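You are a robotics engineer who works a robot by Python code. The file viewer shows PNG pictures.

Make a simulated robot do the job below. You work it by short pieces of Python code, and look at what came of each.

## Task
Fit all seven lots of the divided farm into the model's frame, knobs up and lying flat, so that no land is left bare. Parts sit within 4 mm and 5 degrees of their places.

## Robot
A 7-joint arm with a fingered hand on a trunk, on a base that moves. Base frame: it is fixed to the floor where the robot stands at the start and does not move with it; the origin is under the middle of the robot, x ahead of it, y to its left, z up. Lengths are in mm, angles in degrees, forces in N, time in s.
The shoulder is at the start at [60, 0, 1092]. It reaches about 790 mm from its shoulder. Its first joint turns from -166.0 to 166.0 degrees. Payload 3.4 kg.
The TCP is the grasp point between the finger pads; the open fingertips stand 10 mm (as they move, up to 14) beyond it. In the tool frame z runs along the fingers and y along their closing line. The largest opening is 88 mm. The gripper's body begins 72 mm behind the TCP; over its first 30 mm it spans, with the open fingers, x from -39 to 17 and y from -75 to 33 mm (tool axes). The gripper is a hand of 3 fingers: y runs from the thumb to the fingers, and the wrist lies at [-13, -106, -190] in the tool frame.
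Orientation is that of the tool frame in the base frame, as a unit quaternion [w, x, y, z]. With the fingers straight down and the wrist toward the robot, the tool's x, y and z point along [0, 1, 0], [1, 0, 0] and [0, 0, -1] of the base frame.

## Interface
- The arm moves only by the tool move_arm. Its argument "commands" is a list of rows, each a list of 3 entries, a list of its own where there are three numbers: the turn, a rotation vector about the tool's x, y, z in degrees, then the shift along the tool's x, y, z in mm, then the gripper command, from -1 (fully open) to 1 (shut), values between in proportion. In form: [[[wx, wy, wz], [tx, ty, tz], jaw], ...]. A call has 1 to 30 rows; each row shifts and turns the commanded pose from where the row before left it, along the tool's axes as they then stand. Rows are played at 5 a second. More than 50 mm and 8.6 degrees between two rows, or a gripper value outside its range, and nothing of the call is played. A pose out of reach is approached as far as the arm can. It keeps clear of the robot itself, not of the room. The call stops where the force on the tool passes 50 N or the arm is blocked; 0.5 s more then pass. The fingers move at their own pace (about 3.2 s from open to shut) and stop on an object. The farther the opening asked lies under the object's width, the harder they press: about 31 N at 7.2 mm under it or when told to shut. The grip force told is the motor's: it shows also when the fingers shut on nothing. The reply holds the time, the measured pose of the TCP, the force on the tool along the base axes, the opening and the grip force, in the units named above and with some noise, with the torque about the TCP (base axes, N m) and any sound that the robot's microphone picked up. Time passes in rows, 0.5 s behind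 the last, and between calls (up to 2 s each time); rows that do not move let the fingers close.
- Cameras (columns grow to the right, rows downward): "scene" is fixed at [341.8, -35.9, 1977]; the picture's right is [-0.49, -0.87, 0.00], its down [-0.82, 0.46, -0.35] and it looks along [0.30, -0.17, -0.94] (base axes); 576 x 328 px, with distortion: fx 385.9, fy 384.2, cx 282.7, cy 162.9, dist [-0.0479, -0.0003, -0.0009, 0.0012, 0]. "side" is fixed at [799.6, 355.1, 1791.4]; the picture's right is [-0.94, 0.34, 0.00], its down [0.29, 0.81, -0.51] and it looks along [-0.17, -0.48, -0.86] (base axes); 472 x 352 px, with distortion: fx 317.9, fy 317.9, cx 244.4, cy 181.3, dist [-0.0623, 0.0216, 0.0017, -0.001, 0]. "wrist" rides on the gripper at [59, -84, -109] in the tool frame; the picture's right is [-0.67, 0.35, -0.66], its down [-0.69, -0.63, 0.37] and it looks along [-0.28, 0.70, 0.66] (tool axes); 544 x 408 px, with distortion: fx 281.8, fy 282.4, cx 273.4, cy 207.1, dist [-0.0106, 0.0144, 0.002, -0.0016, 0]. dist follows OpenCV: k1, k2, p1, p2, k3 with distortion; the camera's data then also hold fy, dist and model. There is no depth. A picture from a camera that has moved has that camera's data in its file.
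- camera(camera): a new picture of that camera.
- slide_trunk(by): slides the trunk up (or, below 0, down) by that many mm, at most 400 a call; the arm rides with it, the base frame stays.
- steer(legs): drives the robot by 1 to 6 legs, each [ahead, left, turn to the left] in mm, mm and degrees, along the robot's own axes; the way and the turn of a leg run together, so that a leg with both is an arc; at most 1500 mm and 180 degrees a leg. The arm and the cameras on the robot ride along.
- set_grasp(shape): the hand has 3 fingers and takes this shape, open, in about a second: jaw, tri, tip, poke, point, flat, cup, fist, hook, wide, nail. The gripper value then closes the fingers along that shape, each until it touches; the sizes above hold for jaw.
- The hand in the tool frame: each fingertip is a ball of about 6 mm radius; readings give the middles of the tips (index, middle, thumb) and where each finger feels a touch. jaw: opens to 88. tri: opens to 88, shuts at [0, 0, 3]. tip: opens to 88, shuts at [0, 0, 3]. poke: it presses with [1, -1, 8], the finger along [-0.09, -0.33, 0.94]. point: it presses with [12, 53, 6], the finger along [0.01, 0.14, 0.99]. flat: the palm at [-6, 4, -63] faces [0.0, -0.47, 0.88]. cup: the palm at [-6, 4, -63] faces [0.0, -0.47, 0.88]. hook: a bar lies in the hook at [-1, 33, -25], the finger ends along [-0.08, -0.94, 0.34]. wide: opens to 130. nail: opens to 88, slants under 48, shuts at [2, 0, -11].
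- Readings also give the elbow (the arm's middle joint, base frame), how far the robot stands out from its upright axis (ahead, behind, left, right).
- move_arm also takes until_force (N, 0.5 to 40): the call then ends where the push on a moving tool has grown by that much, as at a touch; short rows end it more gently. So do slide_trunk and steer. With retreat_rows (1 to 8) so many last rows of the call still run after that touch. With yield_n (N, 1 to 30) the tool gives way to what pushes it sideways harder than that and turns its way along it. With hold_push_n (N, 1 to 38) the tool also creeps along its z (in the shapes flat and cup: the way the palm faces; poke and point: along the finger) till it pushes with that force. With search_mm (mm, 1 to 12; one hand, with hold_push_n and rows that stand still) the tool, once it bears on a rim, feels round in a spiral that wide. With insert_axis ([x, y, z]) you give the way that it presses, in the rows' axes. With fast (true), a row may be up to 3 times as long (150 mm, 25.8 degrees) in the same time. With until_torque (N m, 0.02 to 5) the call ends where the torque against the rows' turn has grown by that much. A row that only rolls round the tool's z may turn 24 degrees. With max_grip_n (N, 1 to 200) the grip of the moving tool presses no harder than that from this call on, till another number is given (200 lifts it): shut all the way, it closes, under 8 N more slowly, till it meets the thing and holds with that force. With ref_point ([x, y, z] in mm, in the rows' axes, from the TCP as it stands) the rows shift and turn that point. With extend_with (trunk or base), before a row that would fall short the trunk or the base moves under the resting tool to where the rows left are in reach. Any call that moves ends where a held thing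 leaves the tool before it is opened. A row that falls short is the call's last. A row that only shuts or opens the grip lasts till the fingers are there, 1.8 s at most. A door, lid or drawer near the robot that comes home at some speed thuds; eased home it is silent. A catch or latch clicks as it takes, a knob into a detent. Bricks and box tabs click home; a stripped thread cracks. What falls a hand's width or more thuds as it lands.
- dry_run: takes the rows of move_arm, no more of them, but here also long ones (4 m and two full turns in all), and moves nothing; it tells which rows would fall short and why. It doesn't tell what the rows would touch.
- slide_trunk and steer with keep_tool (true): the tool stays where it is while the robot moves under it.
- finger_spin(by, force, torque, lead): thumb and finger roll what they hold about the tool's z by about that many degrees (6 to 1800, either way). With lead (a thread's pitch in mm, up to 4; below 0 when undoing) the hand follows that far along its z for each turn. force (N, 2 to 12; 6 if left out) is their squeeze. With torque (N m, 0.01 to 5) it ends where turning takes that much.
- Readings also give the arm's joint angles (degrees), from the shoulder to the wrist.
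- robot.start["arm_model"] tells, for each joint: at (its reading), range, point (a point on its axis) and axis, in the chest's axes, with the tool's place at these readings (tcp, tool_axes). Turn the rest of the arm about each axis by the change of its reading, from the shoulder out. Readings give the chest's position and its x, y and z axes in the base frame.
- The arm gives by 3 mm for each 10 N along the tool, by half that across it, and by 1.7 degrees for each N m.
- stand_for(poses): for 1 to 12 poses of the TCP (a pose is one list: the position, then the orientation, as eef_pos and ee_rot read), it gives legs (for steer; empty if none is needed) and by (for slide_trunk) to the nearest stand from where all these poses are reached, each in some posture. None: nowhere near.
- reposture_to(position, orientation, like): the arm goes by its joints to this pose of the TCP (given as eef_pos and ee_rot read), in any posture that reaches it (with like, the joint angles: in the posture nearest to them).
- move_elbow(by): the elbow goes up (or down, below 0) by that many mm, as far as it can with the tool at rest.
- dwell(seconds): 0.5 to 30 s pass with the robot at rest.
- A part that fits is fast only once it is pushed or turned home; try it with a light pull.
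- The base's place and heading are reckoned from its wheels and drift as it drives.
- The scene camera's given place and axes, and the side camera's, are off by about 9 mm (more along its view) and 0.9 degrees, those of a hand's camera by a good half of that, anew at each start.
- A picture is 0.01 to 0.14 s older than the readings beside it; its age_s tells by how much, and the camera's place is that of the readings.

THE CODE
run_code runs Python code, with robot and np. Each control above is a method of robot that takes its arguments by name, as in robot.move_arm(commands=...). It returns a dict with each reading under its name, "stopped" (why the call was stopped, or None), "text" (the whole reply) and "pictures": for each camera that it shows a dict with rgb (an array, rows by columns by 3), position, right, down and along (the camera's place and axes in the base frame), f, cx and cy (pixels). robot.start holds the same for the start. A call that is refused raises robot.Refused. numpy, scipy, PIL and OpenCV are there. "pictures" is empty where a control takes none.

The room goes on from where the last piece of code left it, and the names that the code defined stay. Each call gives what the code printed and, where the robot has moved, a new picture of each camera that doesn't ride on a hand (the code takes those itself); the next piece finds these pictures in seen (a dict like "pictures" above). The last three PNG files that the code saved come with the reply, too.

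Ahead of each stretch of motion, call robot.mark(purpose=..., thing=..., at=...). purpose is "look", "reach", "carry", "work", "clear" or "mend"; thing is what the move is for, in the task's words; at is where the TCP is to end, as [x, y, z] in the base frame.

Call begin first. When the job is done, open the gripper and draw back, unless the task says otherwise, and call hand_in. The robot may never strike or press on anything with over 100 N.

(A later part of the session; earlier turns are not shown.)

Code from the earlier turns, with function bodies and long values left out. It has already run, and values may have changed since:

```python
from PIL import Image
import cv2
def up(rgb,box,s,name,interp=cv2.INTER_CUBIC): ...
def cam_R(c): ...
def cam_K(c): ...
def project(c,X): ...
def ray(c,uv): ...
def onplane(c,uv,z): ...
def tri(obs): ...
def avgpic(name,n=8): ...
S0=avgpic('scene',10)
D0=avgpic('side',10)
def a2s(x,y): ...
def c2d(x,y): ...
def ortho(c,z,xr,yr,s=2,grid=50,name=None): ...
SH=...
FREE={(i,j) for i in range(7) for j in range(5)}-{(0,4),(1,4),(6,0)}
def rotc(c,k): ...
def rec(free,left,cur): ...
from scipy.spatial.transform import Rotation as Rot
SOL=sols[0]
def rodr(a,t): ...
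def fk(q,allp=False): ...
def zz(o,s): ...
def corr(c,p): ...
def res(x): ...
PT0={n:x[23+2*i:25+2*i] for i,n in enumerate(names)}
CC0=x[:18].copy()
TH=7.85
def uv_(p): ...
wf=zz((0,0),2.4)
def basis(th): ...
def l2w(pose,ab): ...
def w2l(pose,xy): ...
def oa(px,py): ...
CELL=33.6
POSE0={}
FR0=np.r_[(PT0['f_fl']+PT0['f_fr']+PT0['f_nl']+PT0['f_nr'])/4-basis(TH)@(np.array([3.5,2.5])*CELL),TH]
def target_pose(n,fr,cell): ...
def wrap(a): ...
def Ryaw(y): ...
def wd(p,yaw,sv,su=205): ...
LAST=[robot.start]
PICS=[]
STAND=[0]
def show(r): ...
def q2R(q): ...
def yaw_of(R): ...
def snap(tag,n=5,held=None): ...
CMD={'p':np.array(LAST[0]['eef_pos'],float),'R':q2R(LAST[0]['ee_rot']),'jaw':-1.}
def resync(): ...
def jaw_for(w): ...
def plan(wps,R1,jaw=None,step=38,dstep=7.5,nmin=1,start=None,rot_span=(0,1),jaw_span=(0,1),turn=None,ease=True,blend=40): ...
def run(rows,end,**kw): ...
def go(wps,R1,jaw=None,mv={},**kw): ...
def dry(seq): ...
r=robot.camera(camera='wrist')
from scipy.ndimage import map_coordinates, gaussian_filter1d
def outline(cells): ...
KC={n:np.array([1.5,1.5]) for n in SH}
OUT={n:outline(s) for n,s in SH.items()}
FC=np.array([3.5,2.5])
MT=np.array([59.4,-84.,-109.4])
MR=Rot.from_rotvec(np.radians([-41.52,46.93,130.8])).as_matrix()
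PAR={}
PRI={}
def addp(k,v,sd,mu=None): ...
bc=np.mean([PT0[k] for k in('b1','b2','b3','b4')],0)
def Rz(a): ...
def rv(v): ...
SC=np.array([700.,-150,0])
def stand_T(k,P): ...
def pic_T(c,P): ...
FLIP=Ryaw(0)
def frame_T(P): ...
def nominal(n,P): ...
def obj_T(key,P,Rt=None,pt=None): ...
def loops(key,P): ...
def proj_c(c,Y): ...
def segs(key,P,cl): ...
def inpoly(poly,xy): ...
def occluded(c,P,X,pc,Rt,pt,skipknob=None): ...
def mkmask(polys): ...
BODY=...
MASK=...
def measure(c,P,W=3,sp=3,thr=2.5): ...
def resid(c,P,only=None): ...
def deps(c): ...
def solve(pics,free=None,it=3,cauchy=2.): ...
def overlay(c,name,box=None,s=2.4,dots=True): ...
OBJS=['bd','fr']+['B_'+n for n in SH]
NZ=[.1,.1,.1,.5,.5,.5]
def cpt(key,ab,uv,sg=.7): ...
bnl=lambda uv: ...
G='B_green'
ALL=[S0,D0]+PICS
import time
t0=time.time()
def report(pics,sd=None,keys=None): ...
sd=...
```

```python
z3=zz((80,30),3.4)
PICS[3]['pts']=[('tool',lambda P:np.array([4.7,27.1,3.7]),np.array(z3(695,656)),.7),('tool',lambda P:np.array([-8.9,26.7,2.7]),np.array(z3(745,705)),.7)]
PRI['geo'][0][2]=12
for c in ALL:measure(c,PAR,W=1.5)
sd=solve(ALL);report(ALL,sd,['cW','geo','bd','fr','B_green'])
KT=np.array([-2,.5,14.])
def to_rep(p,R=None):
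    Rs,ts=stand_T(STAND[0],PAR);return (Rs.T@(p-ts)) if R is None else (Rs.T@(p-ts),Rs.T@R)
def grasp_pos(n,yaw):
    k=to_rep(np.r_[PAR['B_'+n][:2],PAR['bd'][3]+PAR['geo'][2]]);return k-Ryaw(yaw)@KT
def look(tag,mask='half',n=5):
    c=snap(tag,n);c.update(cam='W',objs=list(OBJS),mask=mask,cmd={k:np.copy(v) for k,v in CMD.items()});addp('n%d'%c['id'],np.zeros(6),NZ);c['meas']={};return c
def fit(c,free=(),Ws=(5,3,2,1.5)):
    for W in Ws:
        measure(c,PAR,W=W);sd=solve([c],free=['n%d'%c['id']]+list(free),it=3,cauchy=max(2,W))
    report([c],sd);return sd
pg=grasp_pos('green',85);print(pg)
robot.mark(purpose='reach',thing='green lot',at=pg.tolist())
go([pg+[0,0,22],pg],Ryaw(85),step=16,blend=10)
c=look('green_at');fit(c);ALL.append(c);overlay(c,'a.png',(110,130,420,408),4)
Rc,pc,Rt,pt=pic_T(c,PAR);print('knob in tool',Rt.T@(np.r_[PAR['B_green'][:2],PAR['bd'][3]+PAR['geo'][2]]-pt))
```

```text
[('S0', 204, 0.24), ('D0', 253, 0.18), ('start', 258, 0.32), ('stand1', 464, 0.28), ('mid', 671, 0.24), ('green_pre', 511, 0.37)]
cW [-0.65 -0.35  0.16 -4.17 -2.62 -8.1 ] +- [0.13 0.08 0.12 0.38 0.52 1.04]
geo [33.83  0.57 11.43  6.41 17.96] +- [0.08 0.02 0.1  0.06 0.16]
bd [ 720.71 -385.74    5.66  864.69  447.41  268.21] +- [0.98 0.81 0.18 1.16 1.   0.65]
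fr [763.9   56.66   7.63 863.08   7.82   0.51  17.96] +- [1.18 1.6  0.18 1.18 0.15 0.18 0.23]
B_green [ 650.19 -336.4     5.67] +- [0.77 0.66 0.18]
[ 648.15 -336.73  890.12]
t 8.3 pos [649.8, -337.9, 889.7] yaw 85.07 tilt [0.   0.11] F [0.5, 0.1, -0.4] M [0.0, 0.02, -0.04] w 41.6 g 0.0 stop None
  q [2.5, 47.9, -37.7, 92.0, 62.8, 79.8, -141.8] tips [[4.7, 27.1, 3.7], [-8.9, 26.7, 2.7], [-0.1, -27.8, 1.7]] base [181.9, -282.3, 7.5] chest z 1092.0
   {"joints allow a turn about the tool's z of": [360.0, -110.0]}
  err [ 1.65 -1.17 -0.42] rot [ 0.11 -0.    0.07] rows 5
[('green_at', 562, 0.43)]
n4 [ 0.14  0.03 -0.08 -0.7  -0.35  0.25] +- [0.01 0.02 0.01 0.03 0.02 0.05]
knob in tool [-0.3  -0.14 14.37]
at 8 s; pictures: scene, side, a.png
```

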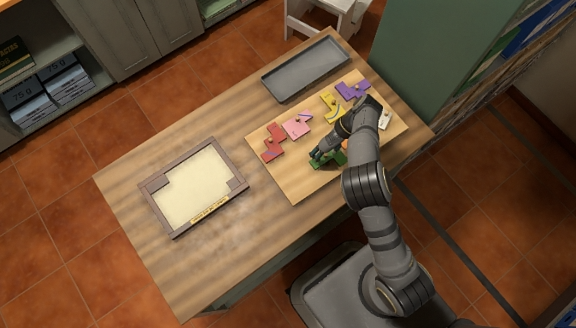

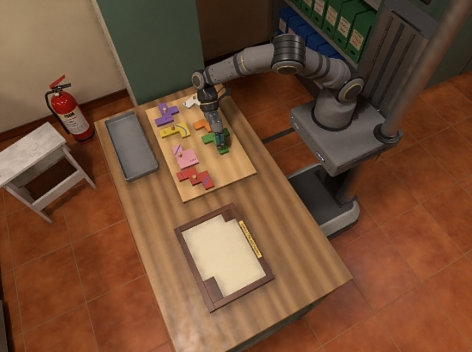

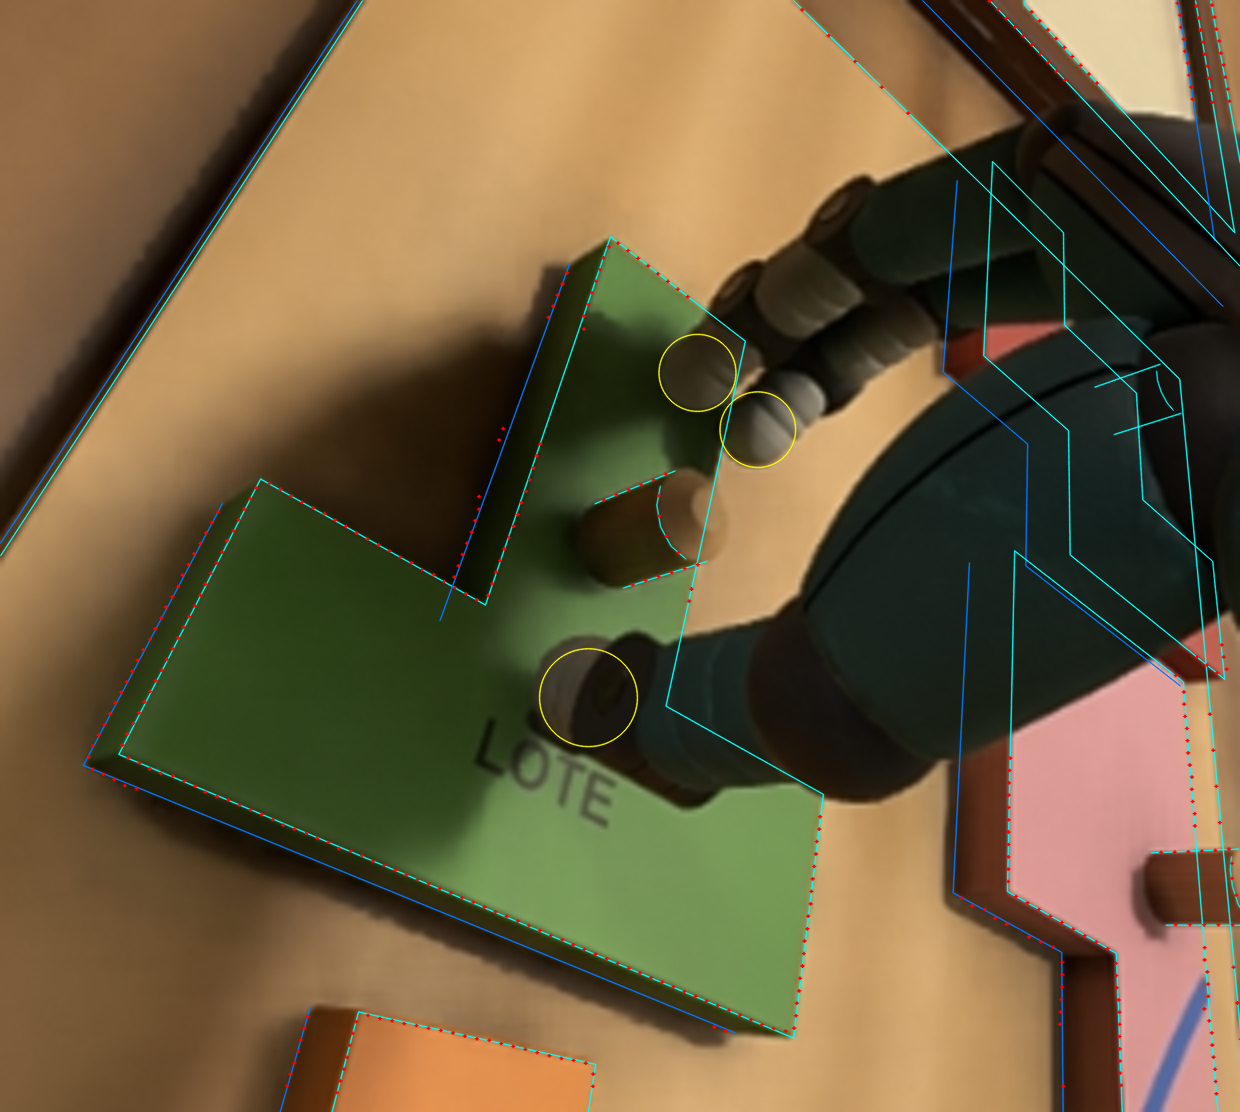

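```python
def vsync(c):
    Rc,pc,Rt,pt=pic_T(c,PAR);p,R=to_rep(pt,Rt)
    print('  seen-cmd',(p-CMD['p']).round(2),np.degrees(Rot.from_matrix(R@CMD['R'].T).as_rotvec()).round(2));CMD['p'],CMD['R']=p,R
Z3=[0.,0.,0.]
def close_on(p,yaw,N=15):
    rows,end=plan([p],Ryaw(yaw),jaw=jaw_for(32));end['jaw']=1.
    return run(rows+[[Z3,Z3,1.],[Z3,Z3,1.]],end,max_grip_n=N)
vsync(c)
r=close_on(grasp_pos('green',85),85);print(r['text'])
c=look('green_shut');up(c['rgb'],(110,130,420,408),4,'a.png')
```

```text
seen-cmd [1.77 0.46 0.37] [ 0.13  0.07 -0.09]
t 10.7 pos [646.9, -336.0, 889.9] yaw 85.07 tilt [0.12 0.11] F [0.3, -0.2, -0.2] M [0.01, -0.04, -0.01] w 6.4 g 10.8 stop None
  q [2.5, 47.6, -37.7, 92.5, 62.8, 79.6, -142.2] tips [[6.2, 5.3, 2.7], [-9.6, 8.0, 3.9], [0.5, -10.6, 2.2]] base [181.9, -282.3, 7.5] chest z 1092.0
   {'mean force': [0.23, -0.32, 0.13], 'touch': [[3.1, 3.6, 2.7], [-7.2, 4.5, 3.3], [-0.8, -5.5, 1.5]], "joints allow a turn about the tool's z of": [360.0, -110.0]}
  err [-1.25  0.73 -0.22] rot [ 0.11 -0.12  0.07] rows 3
time: 10.7
eef_pos: [646.9, -336.0, 889.9]
ee_rot: [0.001, 0.043, 0.999, 0.001]
contact_force: [0.3, -0.2, -0.2]
mean force: [0.23, -0.32, 0.13]
moment: [0.01, -0.04, -0.01]
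width: 6.4
gripper_force: 10.8
shape: jaw
fingertips: [[6.2, 5.3, 2.7], [-9.6, 8.0, 3.9], [0.5, -10.6, 2.2]]
touch: [[3.1, 3.6, 2.7], [-7.2, 4.5, 3.3], [-0.8, -5.5, 1.5]]
joint angles: [2.5, 47.6, -37.7, 92.5, 62.8, 79.6, -142.2]
elbow: [452.8, -273.2, 1251.1]
joints allow a turn about the tool's z of: [360.0, -110.0]
trunk travel left (down, up): [-565.0, 25.0]
robot x, y, heading: [181.9, -282.3, 7.5]
stands out: [500.0, 253.0, 273.0, 286.0]
chest position: [180.7, -278.1, 1092.0]
chest axes: [[0.9905, 0.1376, 0.0], [-0.1376, 0.9905, -0.0002], [-0.0001, 0.0002, 1.0]]
at 11 s; pictures: scene, side, a.png
```

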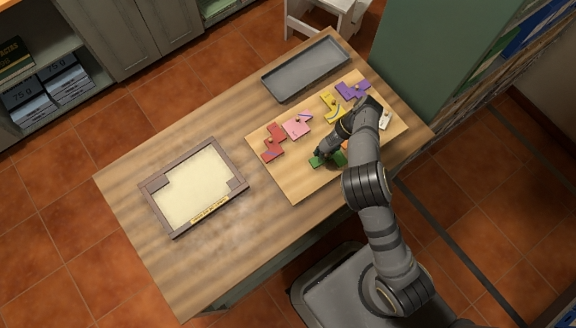

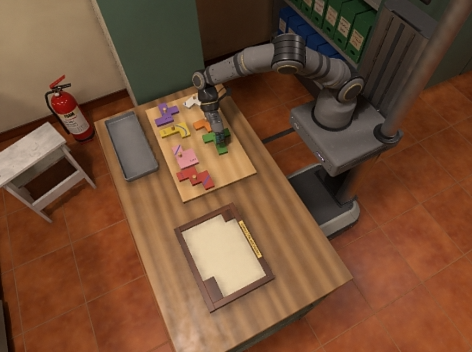

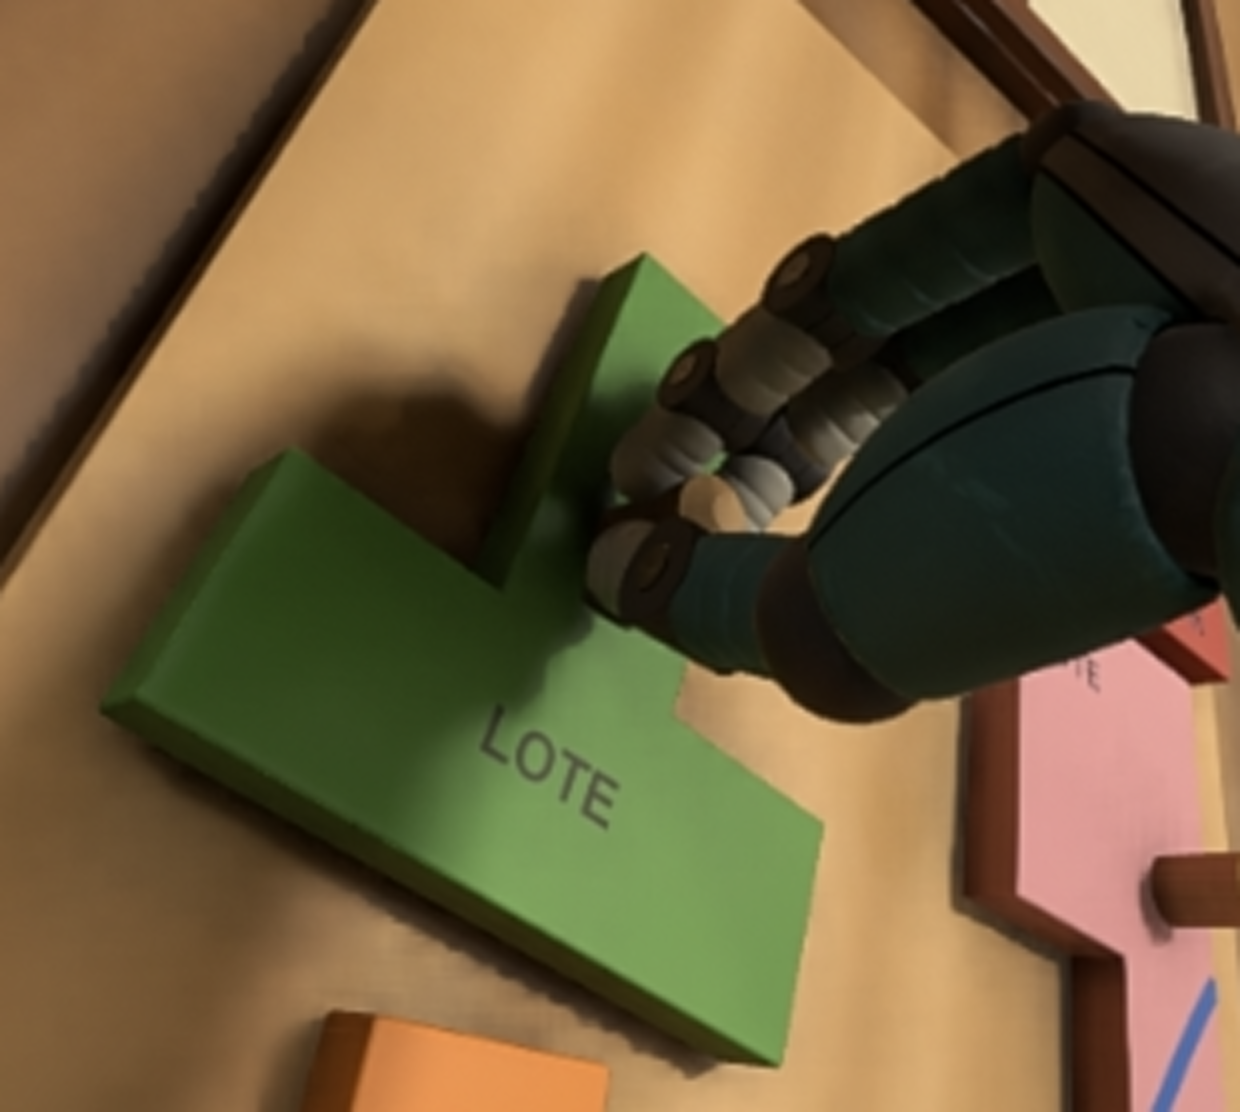

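```python
fp=[(830,235),(790,238),(762,300),(715,340),(680,345),(655,405),(612,450),(610,500),(585,550),(585,600),(640,630),(720,672),(765,675),(800,715),(870,722),(920,700),(1100,655),(1220,595),(1240,150),(1030,135)]
MASK['shut']=mkmask([[(264+.6*x,312+.6*y) for x,y in fp],[(915,370),(1030,392),(1150,450),(1306,545),(1306,979),(1190,979),(1190,925),(1080,820),(995,675),(880,385)]])
def grab(n,c,key=None):
    old=[k for k in OBJS if k[1]=='_' and k.split('_')[1]==n][0];key=key or 'H_%s_%d'%(n,c['id'])
    Rc,pc,Rt,pt=pic_T(c,PAR);R,t=obj_T(old,PAR,Rt,pt)
    addp(key,[*(Rt.T@(t+R[:,2]*PAR['geo'][2]-pt)),wrap(np.degrees(np.arctan2(R[1,1],R[0,1]))-yaw_of(Rt)),0,0],[3,3,3,8,4,4])
    OBJS[OBJS.index(old)]=key;c['objs']=list(OBJS);return key
def score(c,key,blur=1.2):
    if c.get('_gb')!=blur:
        im=np.sqrt(c['rgb']+4);im=cv2.GaussianBlur(im,(0,0),blur);c['_g']=(cv2.Sobel(im,cv2.CV_32F,1,0),cv2.Sobel(im,cv2.CV_32F,0,1));c['_gb']=blur
    Rc,pc,Rt,pt=pic_T(c,PAR);R,t=obj_T(key,PAR,Rt,pt);poly,z0,z1=loops(key,PAR)[0];q=np.roll(poly,-1,0)
    L=np.concatenate([a+np.linspace(.08,.92,int(np.linalg.norm(b-a)/4))[:,None]*(b-a) for a,b in zip(poly,q)]);D=np.concatenate([np.tile((b-a)/np.linalg.norm(b-a),(int(np.linalg.norm(b-a)/4),1)) for a,b in zip(poly,q)])
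    f=lambda L:proj_c(c,(np.c_[L,np.full(len(L),z1)]@R.T+t-pc)@Rc);px=f(L);tg=f(L+D*.1)-px;tg/=np.linalg.norm(tg,axis=1)[:,None]
    ii=np.round(px).astype(int);ok=(ii[:,0]>1)&(ii[:,0]<542)&(ii[:,1]>1)&(ii[:,1]<406);ii,tg=ii[ok],tg[ok];ok=~MASK[c['mask']][ii[:,1],ii[:,0]];ii,tg=ii[ok],tg[ok]
    g=c['_g'][0][ii[:,1],ii[:,0]]*tg[:,1:2]-c['_g'][1][ii[:,1],ii[:,0]]*tg[:,0:1]
    return np.mean(np.sqrt(np.linalg.norm(g,axis=1)))
def coarse(c,key,rng=(2.5,2.5,1.5,9,3,3)):
    from scipy.optimize import differential_evolution
    v0=PAR[key].copy();rng=np.array(rng)
    def f(d):
        PAR[key]=v0+d;return -score(c,key)+.03*np.sum((d/rng)**2)
    o=differential_evolution(f,[(-a,a) for a in rng],maxiter=25,popsize=10,seed=1,polish=False,tol=0);PAR[key]=v0+o.x;print('coarse',o.x,round(o.fun,2))
c['mask']='shut';c['skip']=['B_green'];fit(c);c['skip']=[]
HK=grab('green',c);print(PAR[HK]);coarse(c,HK);fit(c,[HK],Ws=(3,2,1.5));overlay(c,'a.png',(110,130,420,408),4);vsync(c)
```

```text
[('green_shut', 366, 0.5)]
n5 [ 0.21  0.03  0.02  0.37 -0.96 -0.64] +- [0.01 0.03 0.02 0.04 0.03 0.08]
[ -1.01  -0.11  12.81 -79.33   0.     0.  ]
coarse [-1.39  0.55  0.26 -5.01  0.71  0.81] -2.96
[('green_shut', 572, 0.5)]
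H_green_5 [ -2.51   0.53  13.16 -84.28   0.62   0.75] +- [0.06 0.05 0.1  0.04 0.09 0.09]
n5 [ 0.21  0.03  0.02  0.37 -0.96 -0.64] +- [0.01 0.03 0.02 0.04 0.03 0.08]
  seen-cmd [ 1.03  0.48 -1.19] [ 0.22 -0.03  0.01]
at 11 s; pictures: a.png
```

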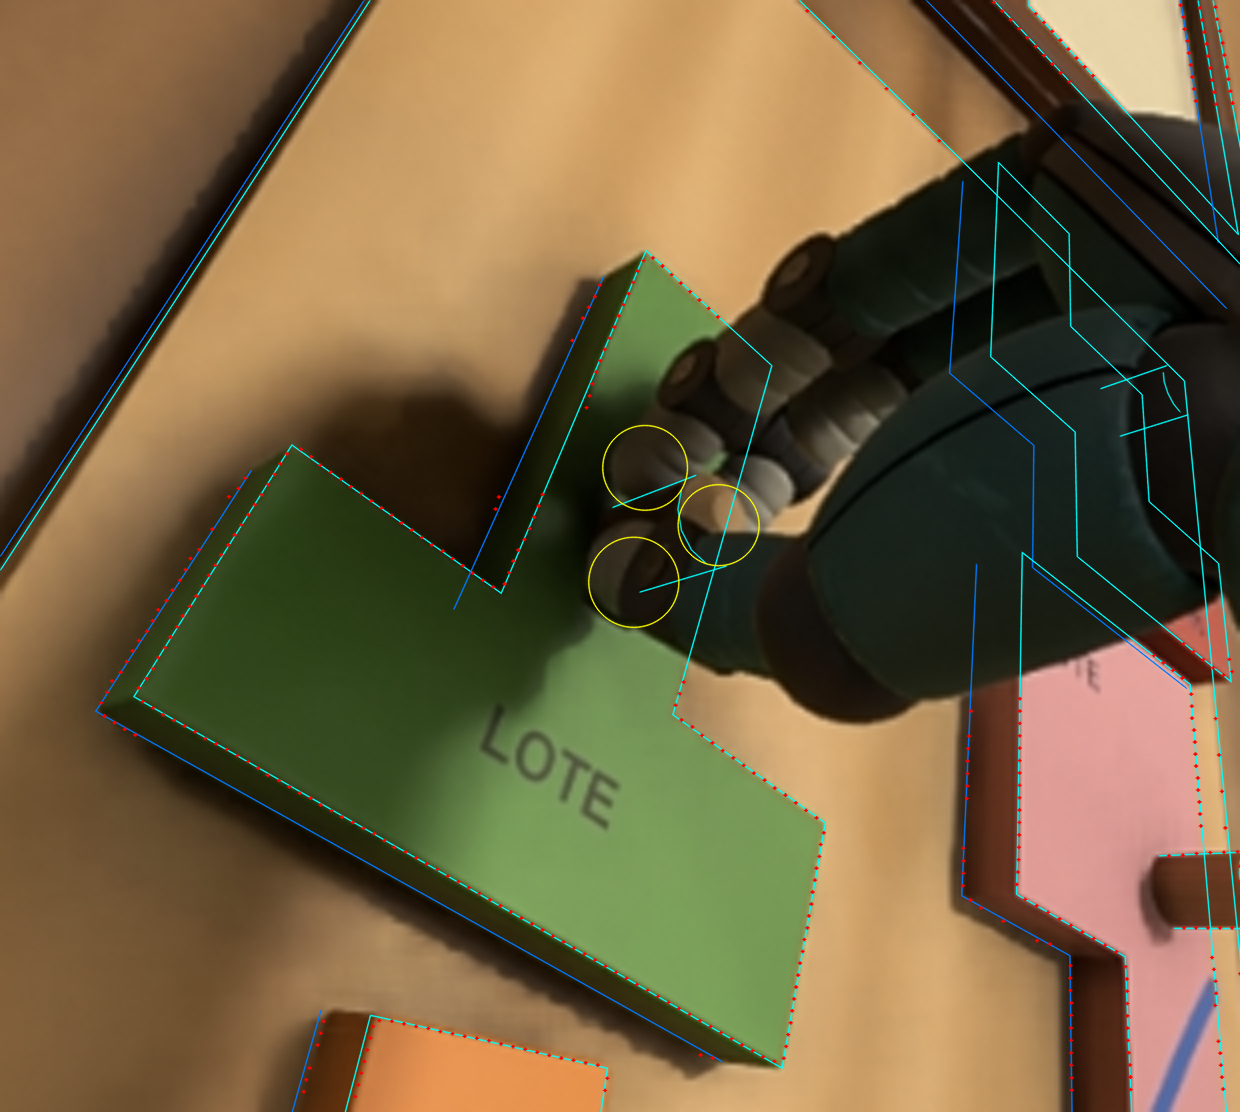

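```python
def place_pose(hk,h,off=(0,0,0)):
    n=hk.split('_')[1];Rf,tf=frame_T(PAR);ab,a=nominal(n,PAR);v=PAR[hk]
    Rp=Rf@Rz(a+off[2]);foot=tf+Rf@np.r_[ab+np.array(off[:2]),PAR['geo'][2]+h]
    Rt=Rp@(rv([v[4],v[5],0])@FLIP.T@Rz(v[3]-90)).T
    return to_rep(foot-Rt@v[:3],Rt)
def held_err(c,hk):
    n=hk.split('_')[1];Rc,pc,Rt,pt=pic_T(c,PAR);R,t=obj_T(hk,PAR,Rt,pt);Rf,tf=frame_T(PAR);ab,a=nominal(n,PAR)
    d=Rf.T@(t-tf)-np.r_[ab,0];w=np.degrees(Rot.from_matrix(Rf.T@R@Rz(a).T).as_rotvec())
    poly=loops(hk,PAR)[0][0];zs=(np.c_[poly,0*poly[:,0]]@R.T+t-tf)[:,2]
    print('  %s off a,b,h'%n,d.round(2),'tilt a,b',w[:2].round(2),'turn %.2f'%w[2],'corner h %.1f..%.1f'%(zs.min(),zs.max()));return d,w
ALL.append(c)
p,R=place_pose(HK,24);print(p,yaw_of(R))
robot.mark(purpose='carry',thing='green lot',at=place_pose(HK,0)[0].tolist())
zc=CMD['p'][2]+62
rows,end=plan([np.r_[CMD['p'][:2],zc],np.r_[p[:2],zc],p],R,rot_span=(.08,.95),blend=25,step=36)
print(len(rows),robot.dry_run(commands=rows)['text'])
r=run(rows,end)
c=look('green_hover','shut');HK=grab('green',c);fit(c,[HK]);held_err(c,HK);overlay(c,'a.png')
```

```text
[720.61 121.89 911.62] 1.917728031979988
17 every row is in reach
fingertips at the last pose, as now bent (base frame): [[723.0, 127.0, 907.0], [726.0, 113.0, 906.0], [707.0, 122.0, 908.0]]
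t 14.0 pos [709.2, 59.6, 948.6] yaw 13.65 tilt [ 0.44 -0.93] F [0.6, 0.4, 0.0] M [0.01, -0.02, -0.01] w 0.1 g 8.1 stop stopped in row 14: the held thing left the tool; the commanded pose is now the measured one
  q [-70.6, 57.0, -62.4, 83.4, 54.5, 33.9, -5.7] tips [[5.4, 4.0, 3.4], [-10.1, 1.7, 2.3], [-0.8, -6.6, 3.1]] base [181.9, -282.3, 7.5] chest z 1091.0
   {"joints allow a turn about the tool's z of": [60.0, -90.0], 'stopped in row 14': 'the held thing left the tool; the commanded pose is now the measured one'}
  err [-11.41 -62.29  36.98] rot [-0.31  0.38 11.73] rows 17
time: 14.0
eef_pos: [709.2, 59.6, 948.6]
ee_rot: [0.008, 0.618, 0.786, -0.004]
contact_force: [0.6, 0.4, 0.0]
moment: [0.01, -0.02, -0.01]
width: 0.1
gripper_force: 8.1
shape: jaw
fingertips: [[5.4, 4.0, 3.4], [-10.1, 1.7, 2.3], [-0.8, -6.6, 3.1]]
joint angles: [-70.6, 57.0, -62.4, 83.4, 54.5, 33.9, -5.7]
elbow: [316.3, -54.6, 1223.6]
joints allow a turn about the tool's z of: [60.0, -90.0]
trunk travel left (down, up): [-564.0, 26.0]
robot x, y, heading: [181.9, -282.3, 7.5]
stands out: [606.0, 253.0, 332.0, 273.0]
chest position: [181.4, -276.9, 1091.0]
chest axes: [[0.9905, 0.1375, 0.0002], [-0.1375, 0.9905, -0.0011], [-0.0004, 0.0011, 1.0]]
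stopped in row 14: the held thing left the tool; the commanded pose is now the measured one
[('green_hover', 550, 0.91)]
H_green_6 [ -2.72  -0.08  10.93 -84.21  -1.37   2.14] +- [0.33 0.22 0.47 0.15 0.41 0.39]
n6 [-0.08 -0.08  0.09 -1.35 -1.96  0.08] +- [0.04 0.04 0.03 0.06 0.1  0.09]
  green off a,b,h [ 60.3  -21.54  64.55] tilt a,b [1.65 0.98] turn 11.82 corner h 62.3..66.3
at 14 s; pictures: scene, side, a.png
```

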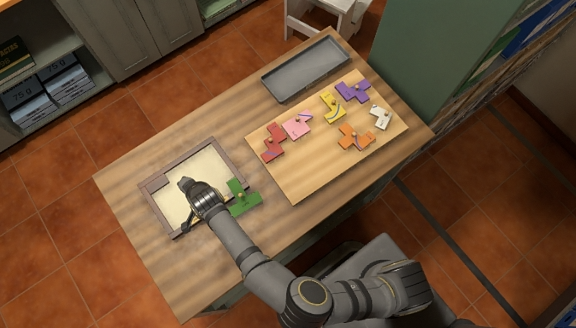

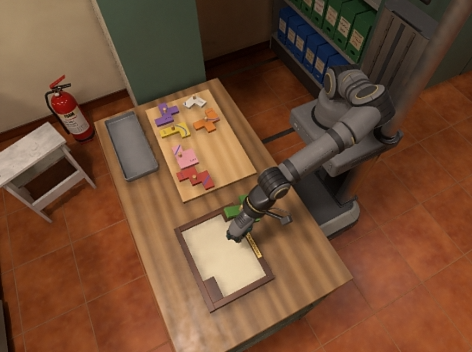

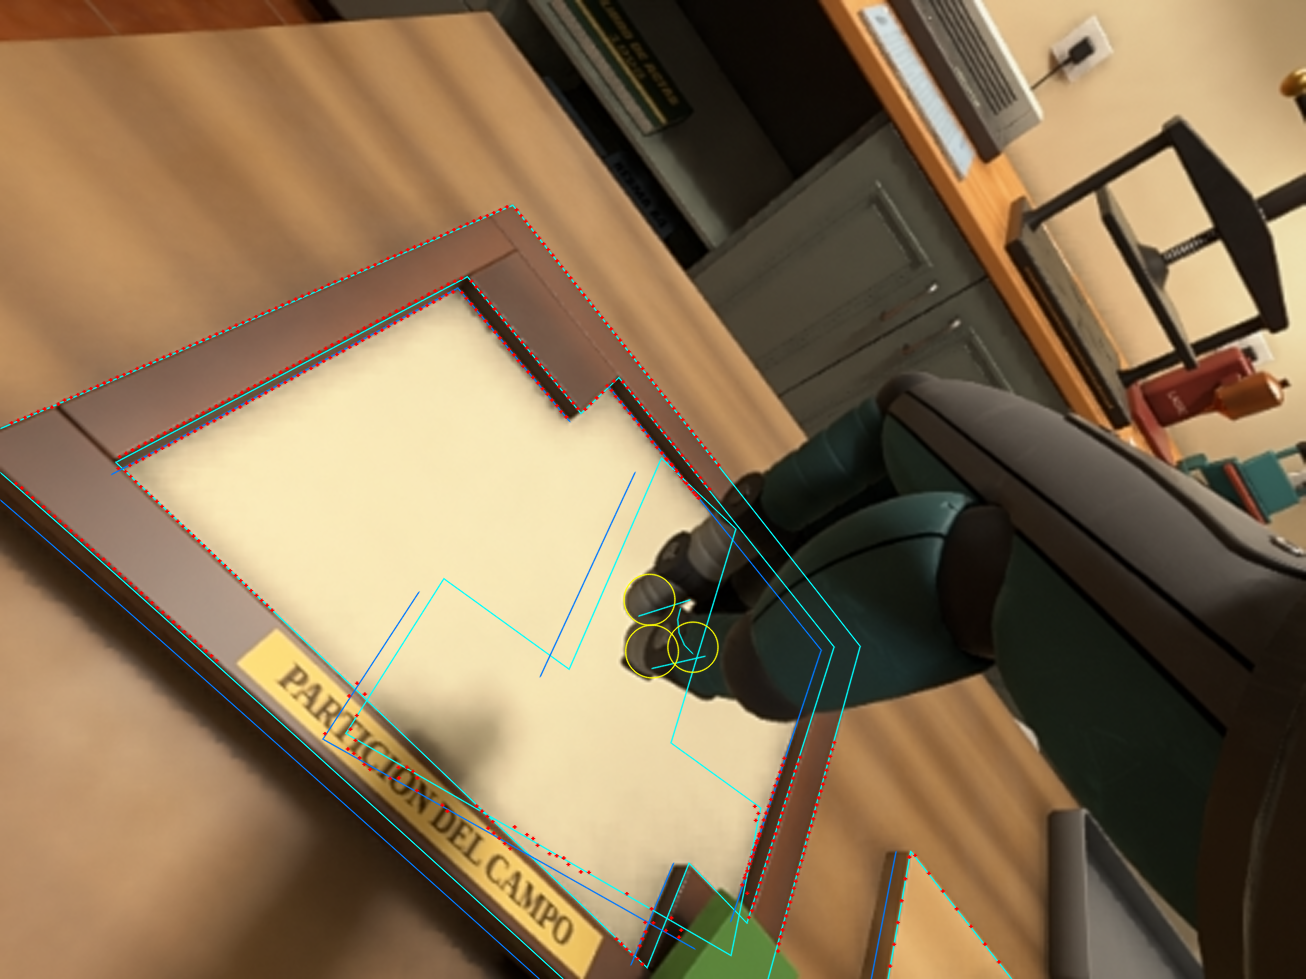

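```python
OBJS.remove(HK);c['objs']=list(OBJS);fit(c);ALL.append(c)
for cc in ALL:measure(cc,PAR,W=1.5 if cc is not c else 2.5)
sd=solve(ALL);measure(c,PAR,W=1.5);sd=solve(ALL);report(ALL,sd,['cW','geo','bd','fr']+['n%d'%i for i in range(7)])
S2=avgpic('scene',8);D2=avgpic('side',8)
for cc,k in((S2,'S'),(D2,'D')):cc.update(cam=k,objs=list(OBJS),minside=1.2,sig=.5,tag=k+'2',meas={})
overlay(S2,'a.png',(190,145,290,235),10);overlay(D2,'b.png',(190,180,280,260),11)
up(c['rgb'],(230,320,370,408),8,'c.png')
```

```text
[('green_hover', 510, 0.81)]
n6 [-0.11 -0.12  0.08 -1.36 -1.85 -0.03] +- [0.03 0.04 0.02 0.05 0.09 0.07]
[('S0', 204, 0.22), ('D0', 253, 0.17), ('start', 258, 0.35), ('stand1', 464, 0.29), ('mid', 671, 0.29), ('green_pre', 511, 0.36), ('green_at', 562, 0.42), ('green_shut', 570, 0.52), ('green_hover', 509, 0.78)]
cW [-0.65 -0.25  0.22 -4.4  -2.45 -8.74] +- [0.06 0.05 0.06 0.32 0.34 0.61]
geo [33.93  0.58 11.58  6.41 18.04] +- [0.04 0.02 0.07 0.03 0.07]
bd [ 721.32 -385.92    5.6   864.46  448.44  269.14] +- [0.41 0.39 0.07 0.56 0.51 0.32]
fr [765.3   57.89   7.5  862.53   8.29   0.87  18.2 ] +- [0.52 0.46 0.07 0.56 0.06 0.09 0.11]
n0 [ 0.01  0.04  0.01  0.    0.03 -0.  ] +- [0.06 0.05 0.1  0.5  0.5  0.43]
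n1 [-0.01  0.12  0.01 -0.07 -0.24 -0.22] +- [0.05 0.05 0.05 0.4  0.44 0.38]
n2 [-0.06  0.07 -0.05 -0.11  0.82  0.86] +- [0.04 0.05 0.05 0.26 0.26 0.26]
n3 [ 0.01 -0.03 -0.01  0.34  0.   -0.32] +- [0.04 0.05 0.04 0.25 0.27 0.23]
n4 [ 0.04  0.04 -0.08 -0.44  0.1   0.15] +- [0.04 0.04 0.04 0.25 0.27 0.23]
n5 [ 0.12  0.04  0.03  0.64 -0.54 -0.77] +- [0.04 0.05 0.04 0.25 0.27 0.24]
n6 [-0.07 -0.07  0.04 -0.32 -0.31  0.32] +- [0.05 0.05 0.06 0.46 0.46 0.28]
at 14 s; pictures: a.png, b.png, c.png
```

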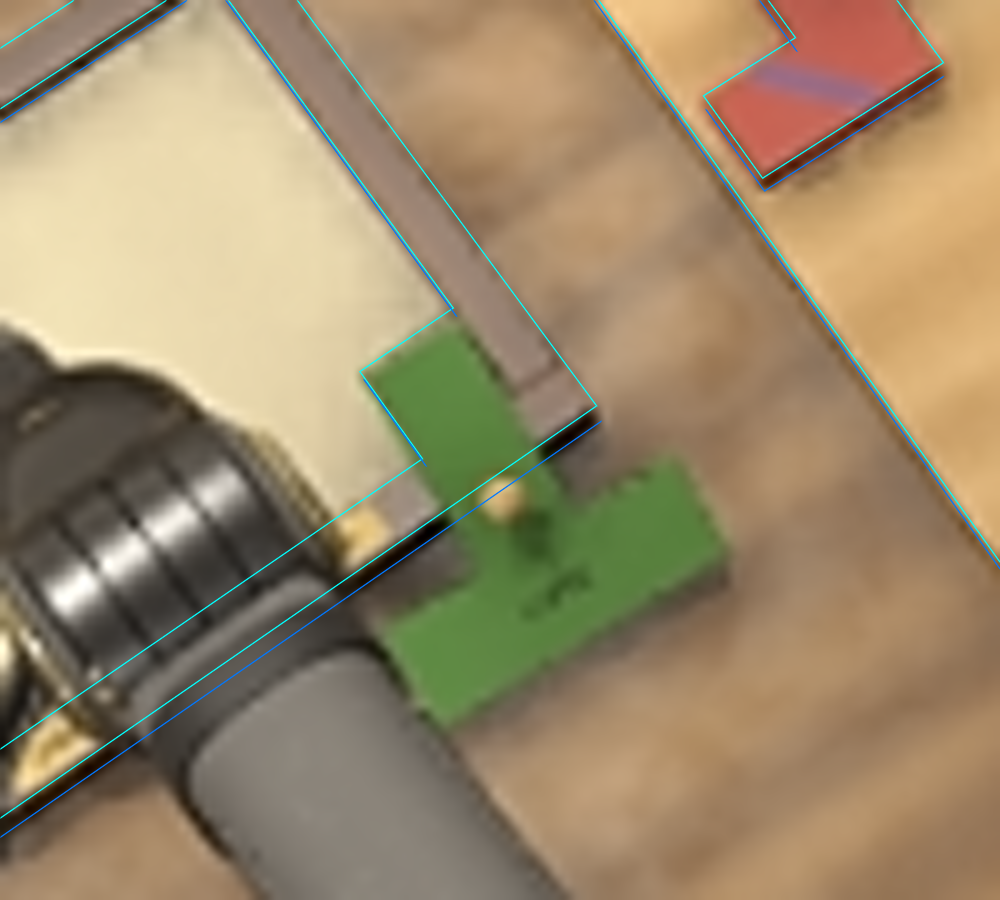

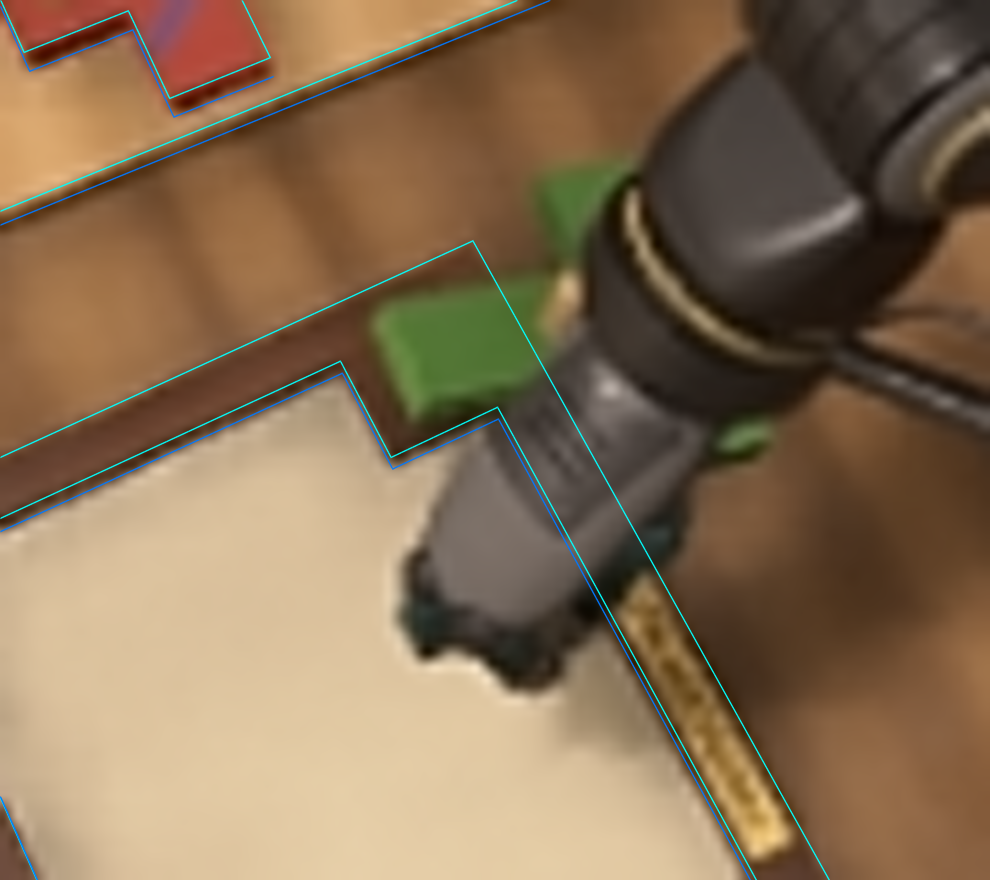

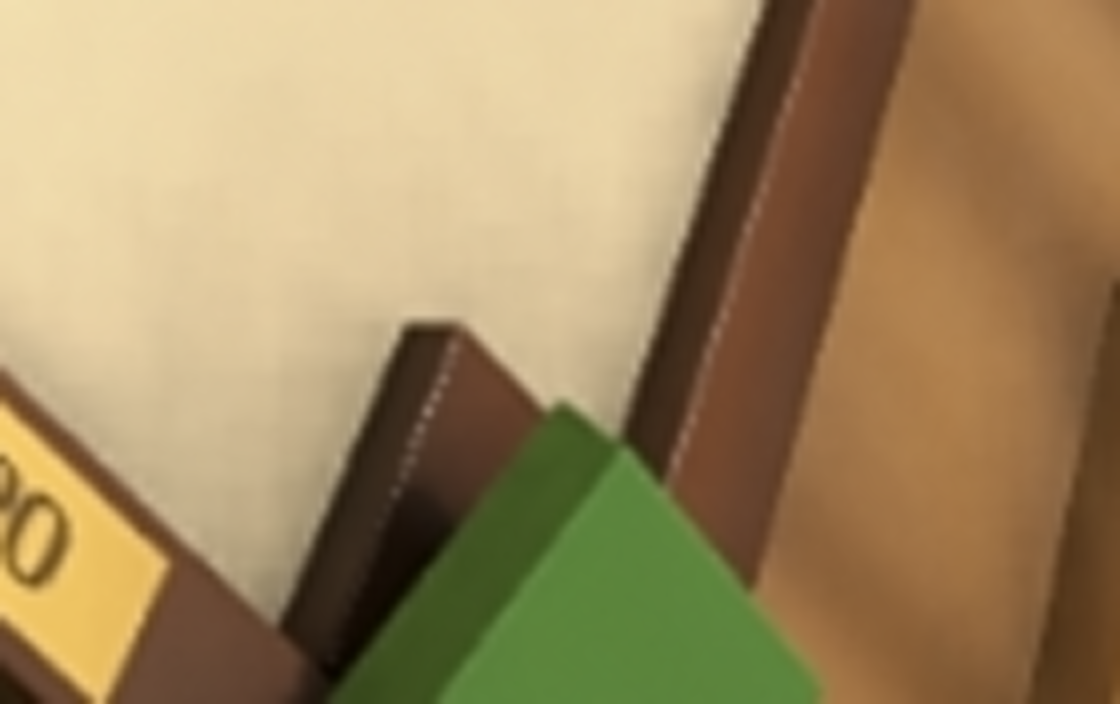

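```python
def cpt2(key,ab,uv,sg=.5):
    k,f,_,s=cpt(key,ab,(0,0),sg);return (k,f,np.array(uv),s)
GK='P_green_lean';Rf,tf=frame_T(PAR);ab,a=nominal('green',PAR);d=Rf.T@(np.array([680,-60,870])-tf)
addp(GK,[d[0]-ab[0],d[1]-ab[1],-3,8,18,0],[30,30,20,20,20,20]);OBJS.append(GK)
s2=zz((190,145),10);d2=zz((190,180),11);w2=zz((230,320),8)
for cc in(S2,D2,c):cc['objs']=list(OBJS)
S2['pts']=[cpt2(GK,k,s2(*v)) for k,v in{(0,1):(362,374),(0,2):(453,317),(2,3):(679,454),(3,3):(732,550),(3,0):(442,727),(2,0):(383,632),(2,2):(581,514),(2,1):(481,574)}.items()]
D2['pts']=[cpt2(GK,(0,2),d2(388,305)),cpt2(GK,(0,1),d2(425,393))]
c['pts']=[cpt2(GK,(0,1),w2(623,443))]
sd=solve([S2,D2,c],[GK],it=8,cauchy=10);measure(c,PAR,W=3);sd=solve([S2,D2,c],[GK],it=5);report([S2,D2,c],sd)
c['pts']=[]
KT=np.array([-2.2,.3,12.])
def grasp_pose(key,yaw,back=0):
    R,t=obj_T(key,PAR);z=R[:,2];ax=np.cross([0,0,1],z);s=np.linalg.norm(ax)
    Rt=(rodr(ax/s,np.arcsin(s)) if s>1e-9 else np.eye(3))@Ryaw(yaw)
    return to_rep(t+z*(PAR['geo'][2]+back)-Rt@KT,Rt)
p,R=grasp_pose(GK,15,40);print(p,R[:,2],CMD['p'])
overlay(S2,'a.png',(190,145,290,235),10)
vsync(c)
rows,end=plan([p+[0,30,15],p],R,jaw=jaw_for(36),step=30);print(len(rows),robot.dry_run(commands=rows)['text'])
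```

```text
[('S2', 16, 0.43), ('D2', 4, 0.94), ('green_hover', 531, 0.78)]
P_green_lean [165.63 -72.62  -3.79   6.65  22.91   0.73] +- [0.62 0.55 0.61 0.84 0.93 1.87]
[647.18 -54.92 927.53] [ 0.38  0.06 -0.92] [709.2  59.6 948.6]
  seen-cmd [-1.07  1.26  1.56] [-0.13 -0.09 -0.05]
6 every row is in reach
fingertips at the last pose, as now bent (base frame): [[651.0, -49.0, 924.0], [653.0, -64.0, 924.0], [643.0, -57.0, 921.0]]
at 14 s; pictures: scene, side, a.png
```

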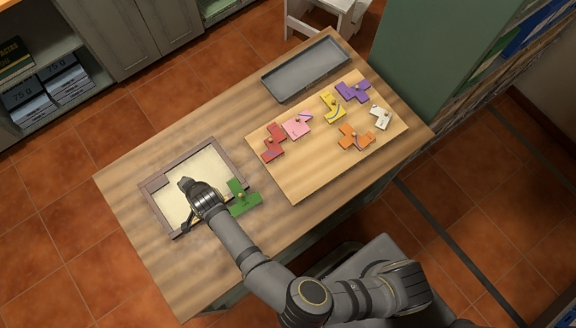

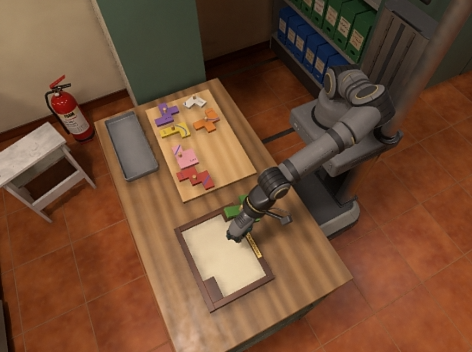

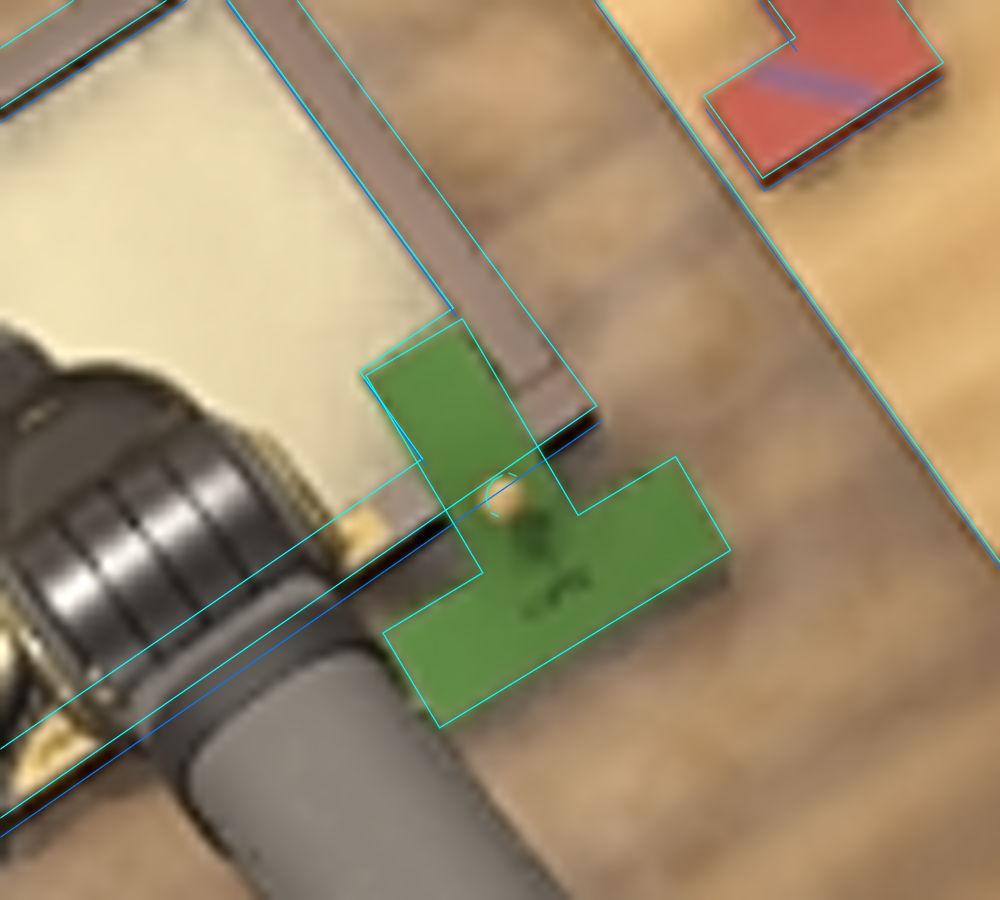

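```python
robot.mark(purpose='mend',thing='green lot that slipped onto the rim',at=grasp_pose(GK,18)[0].tolist())
p,R=grasp_pose(GK,18,38)
r=go([p+[0,30,15],p],R,jaw=jaw_for(42),step=25)
c=look('green_pre2');c['skip']=[GK];fit(c);c['skip']=[];coarse(c,GK,(3,3,3,3,3,3));fit(c,[GK],Ws=(3,2,1.5));ALL.append(c);vsync(c);overlay(c,'a.png')
```

```text
t 16.0 pos [648.0, -54.6, 924.8] yaw 17.92 tilt [21.88  3.93] F [-0.9, -0.2, 0.2] M [0.0, 0.02, 0.02] w 41.0 g 0.0 stop None
  q [-40.3, 21.3, -15.9, 133.2, 22.7, -33.2, -8.6] tips [[4.6, 26.1, 3.4], [-9.3, 26.9, 3.0], [0.7, -27.0, 2.1]] base [181.9, -282.3, 7.5] chest z 1091.0
   {"joints allow a turn about the tool's z of": [320.0, -350.0]}
  err [ 0.15  0.24 -0.85] rot [ 0.34  0.15 -0.01] rows 7
[('green_pre2', 548, 0.32)]
n7 [ 0.01  0.07  0.04 -1.72 -0.82  0.33] +- [0.01 0.02 0.03 0.08 0.13 0.05]
coarse [-0.67 -1.09  0.78  1.45  0.45 -0.75] -3.27
[('green_pre2', 765, 0.32)]
P_green_lean [165.43 -74.08  -3.57   8.21  22.88  -1.06] +- [0.12 0.13 0.1  0.09 0.09 0.18]
n7 [ 0.01  0.07  0.04 -1.72 -0.82  0.33] +- [0.01 0.02 0.03 0.08 0.13 0.05]
  seen-cmd [-0.97 -0.43 -0.28] [0.41 0.18 0.05]
at 16 s; pictures: scene, side, a.png
```

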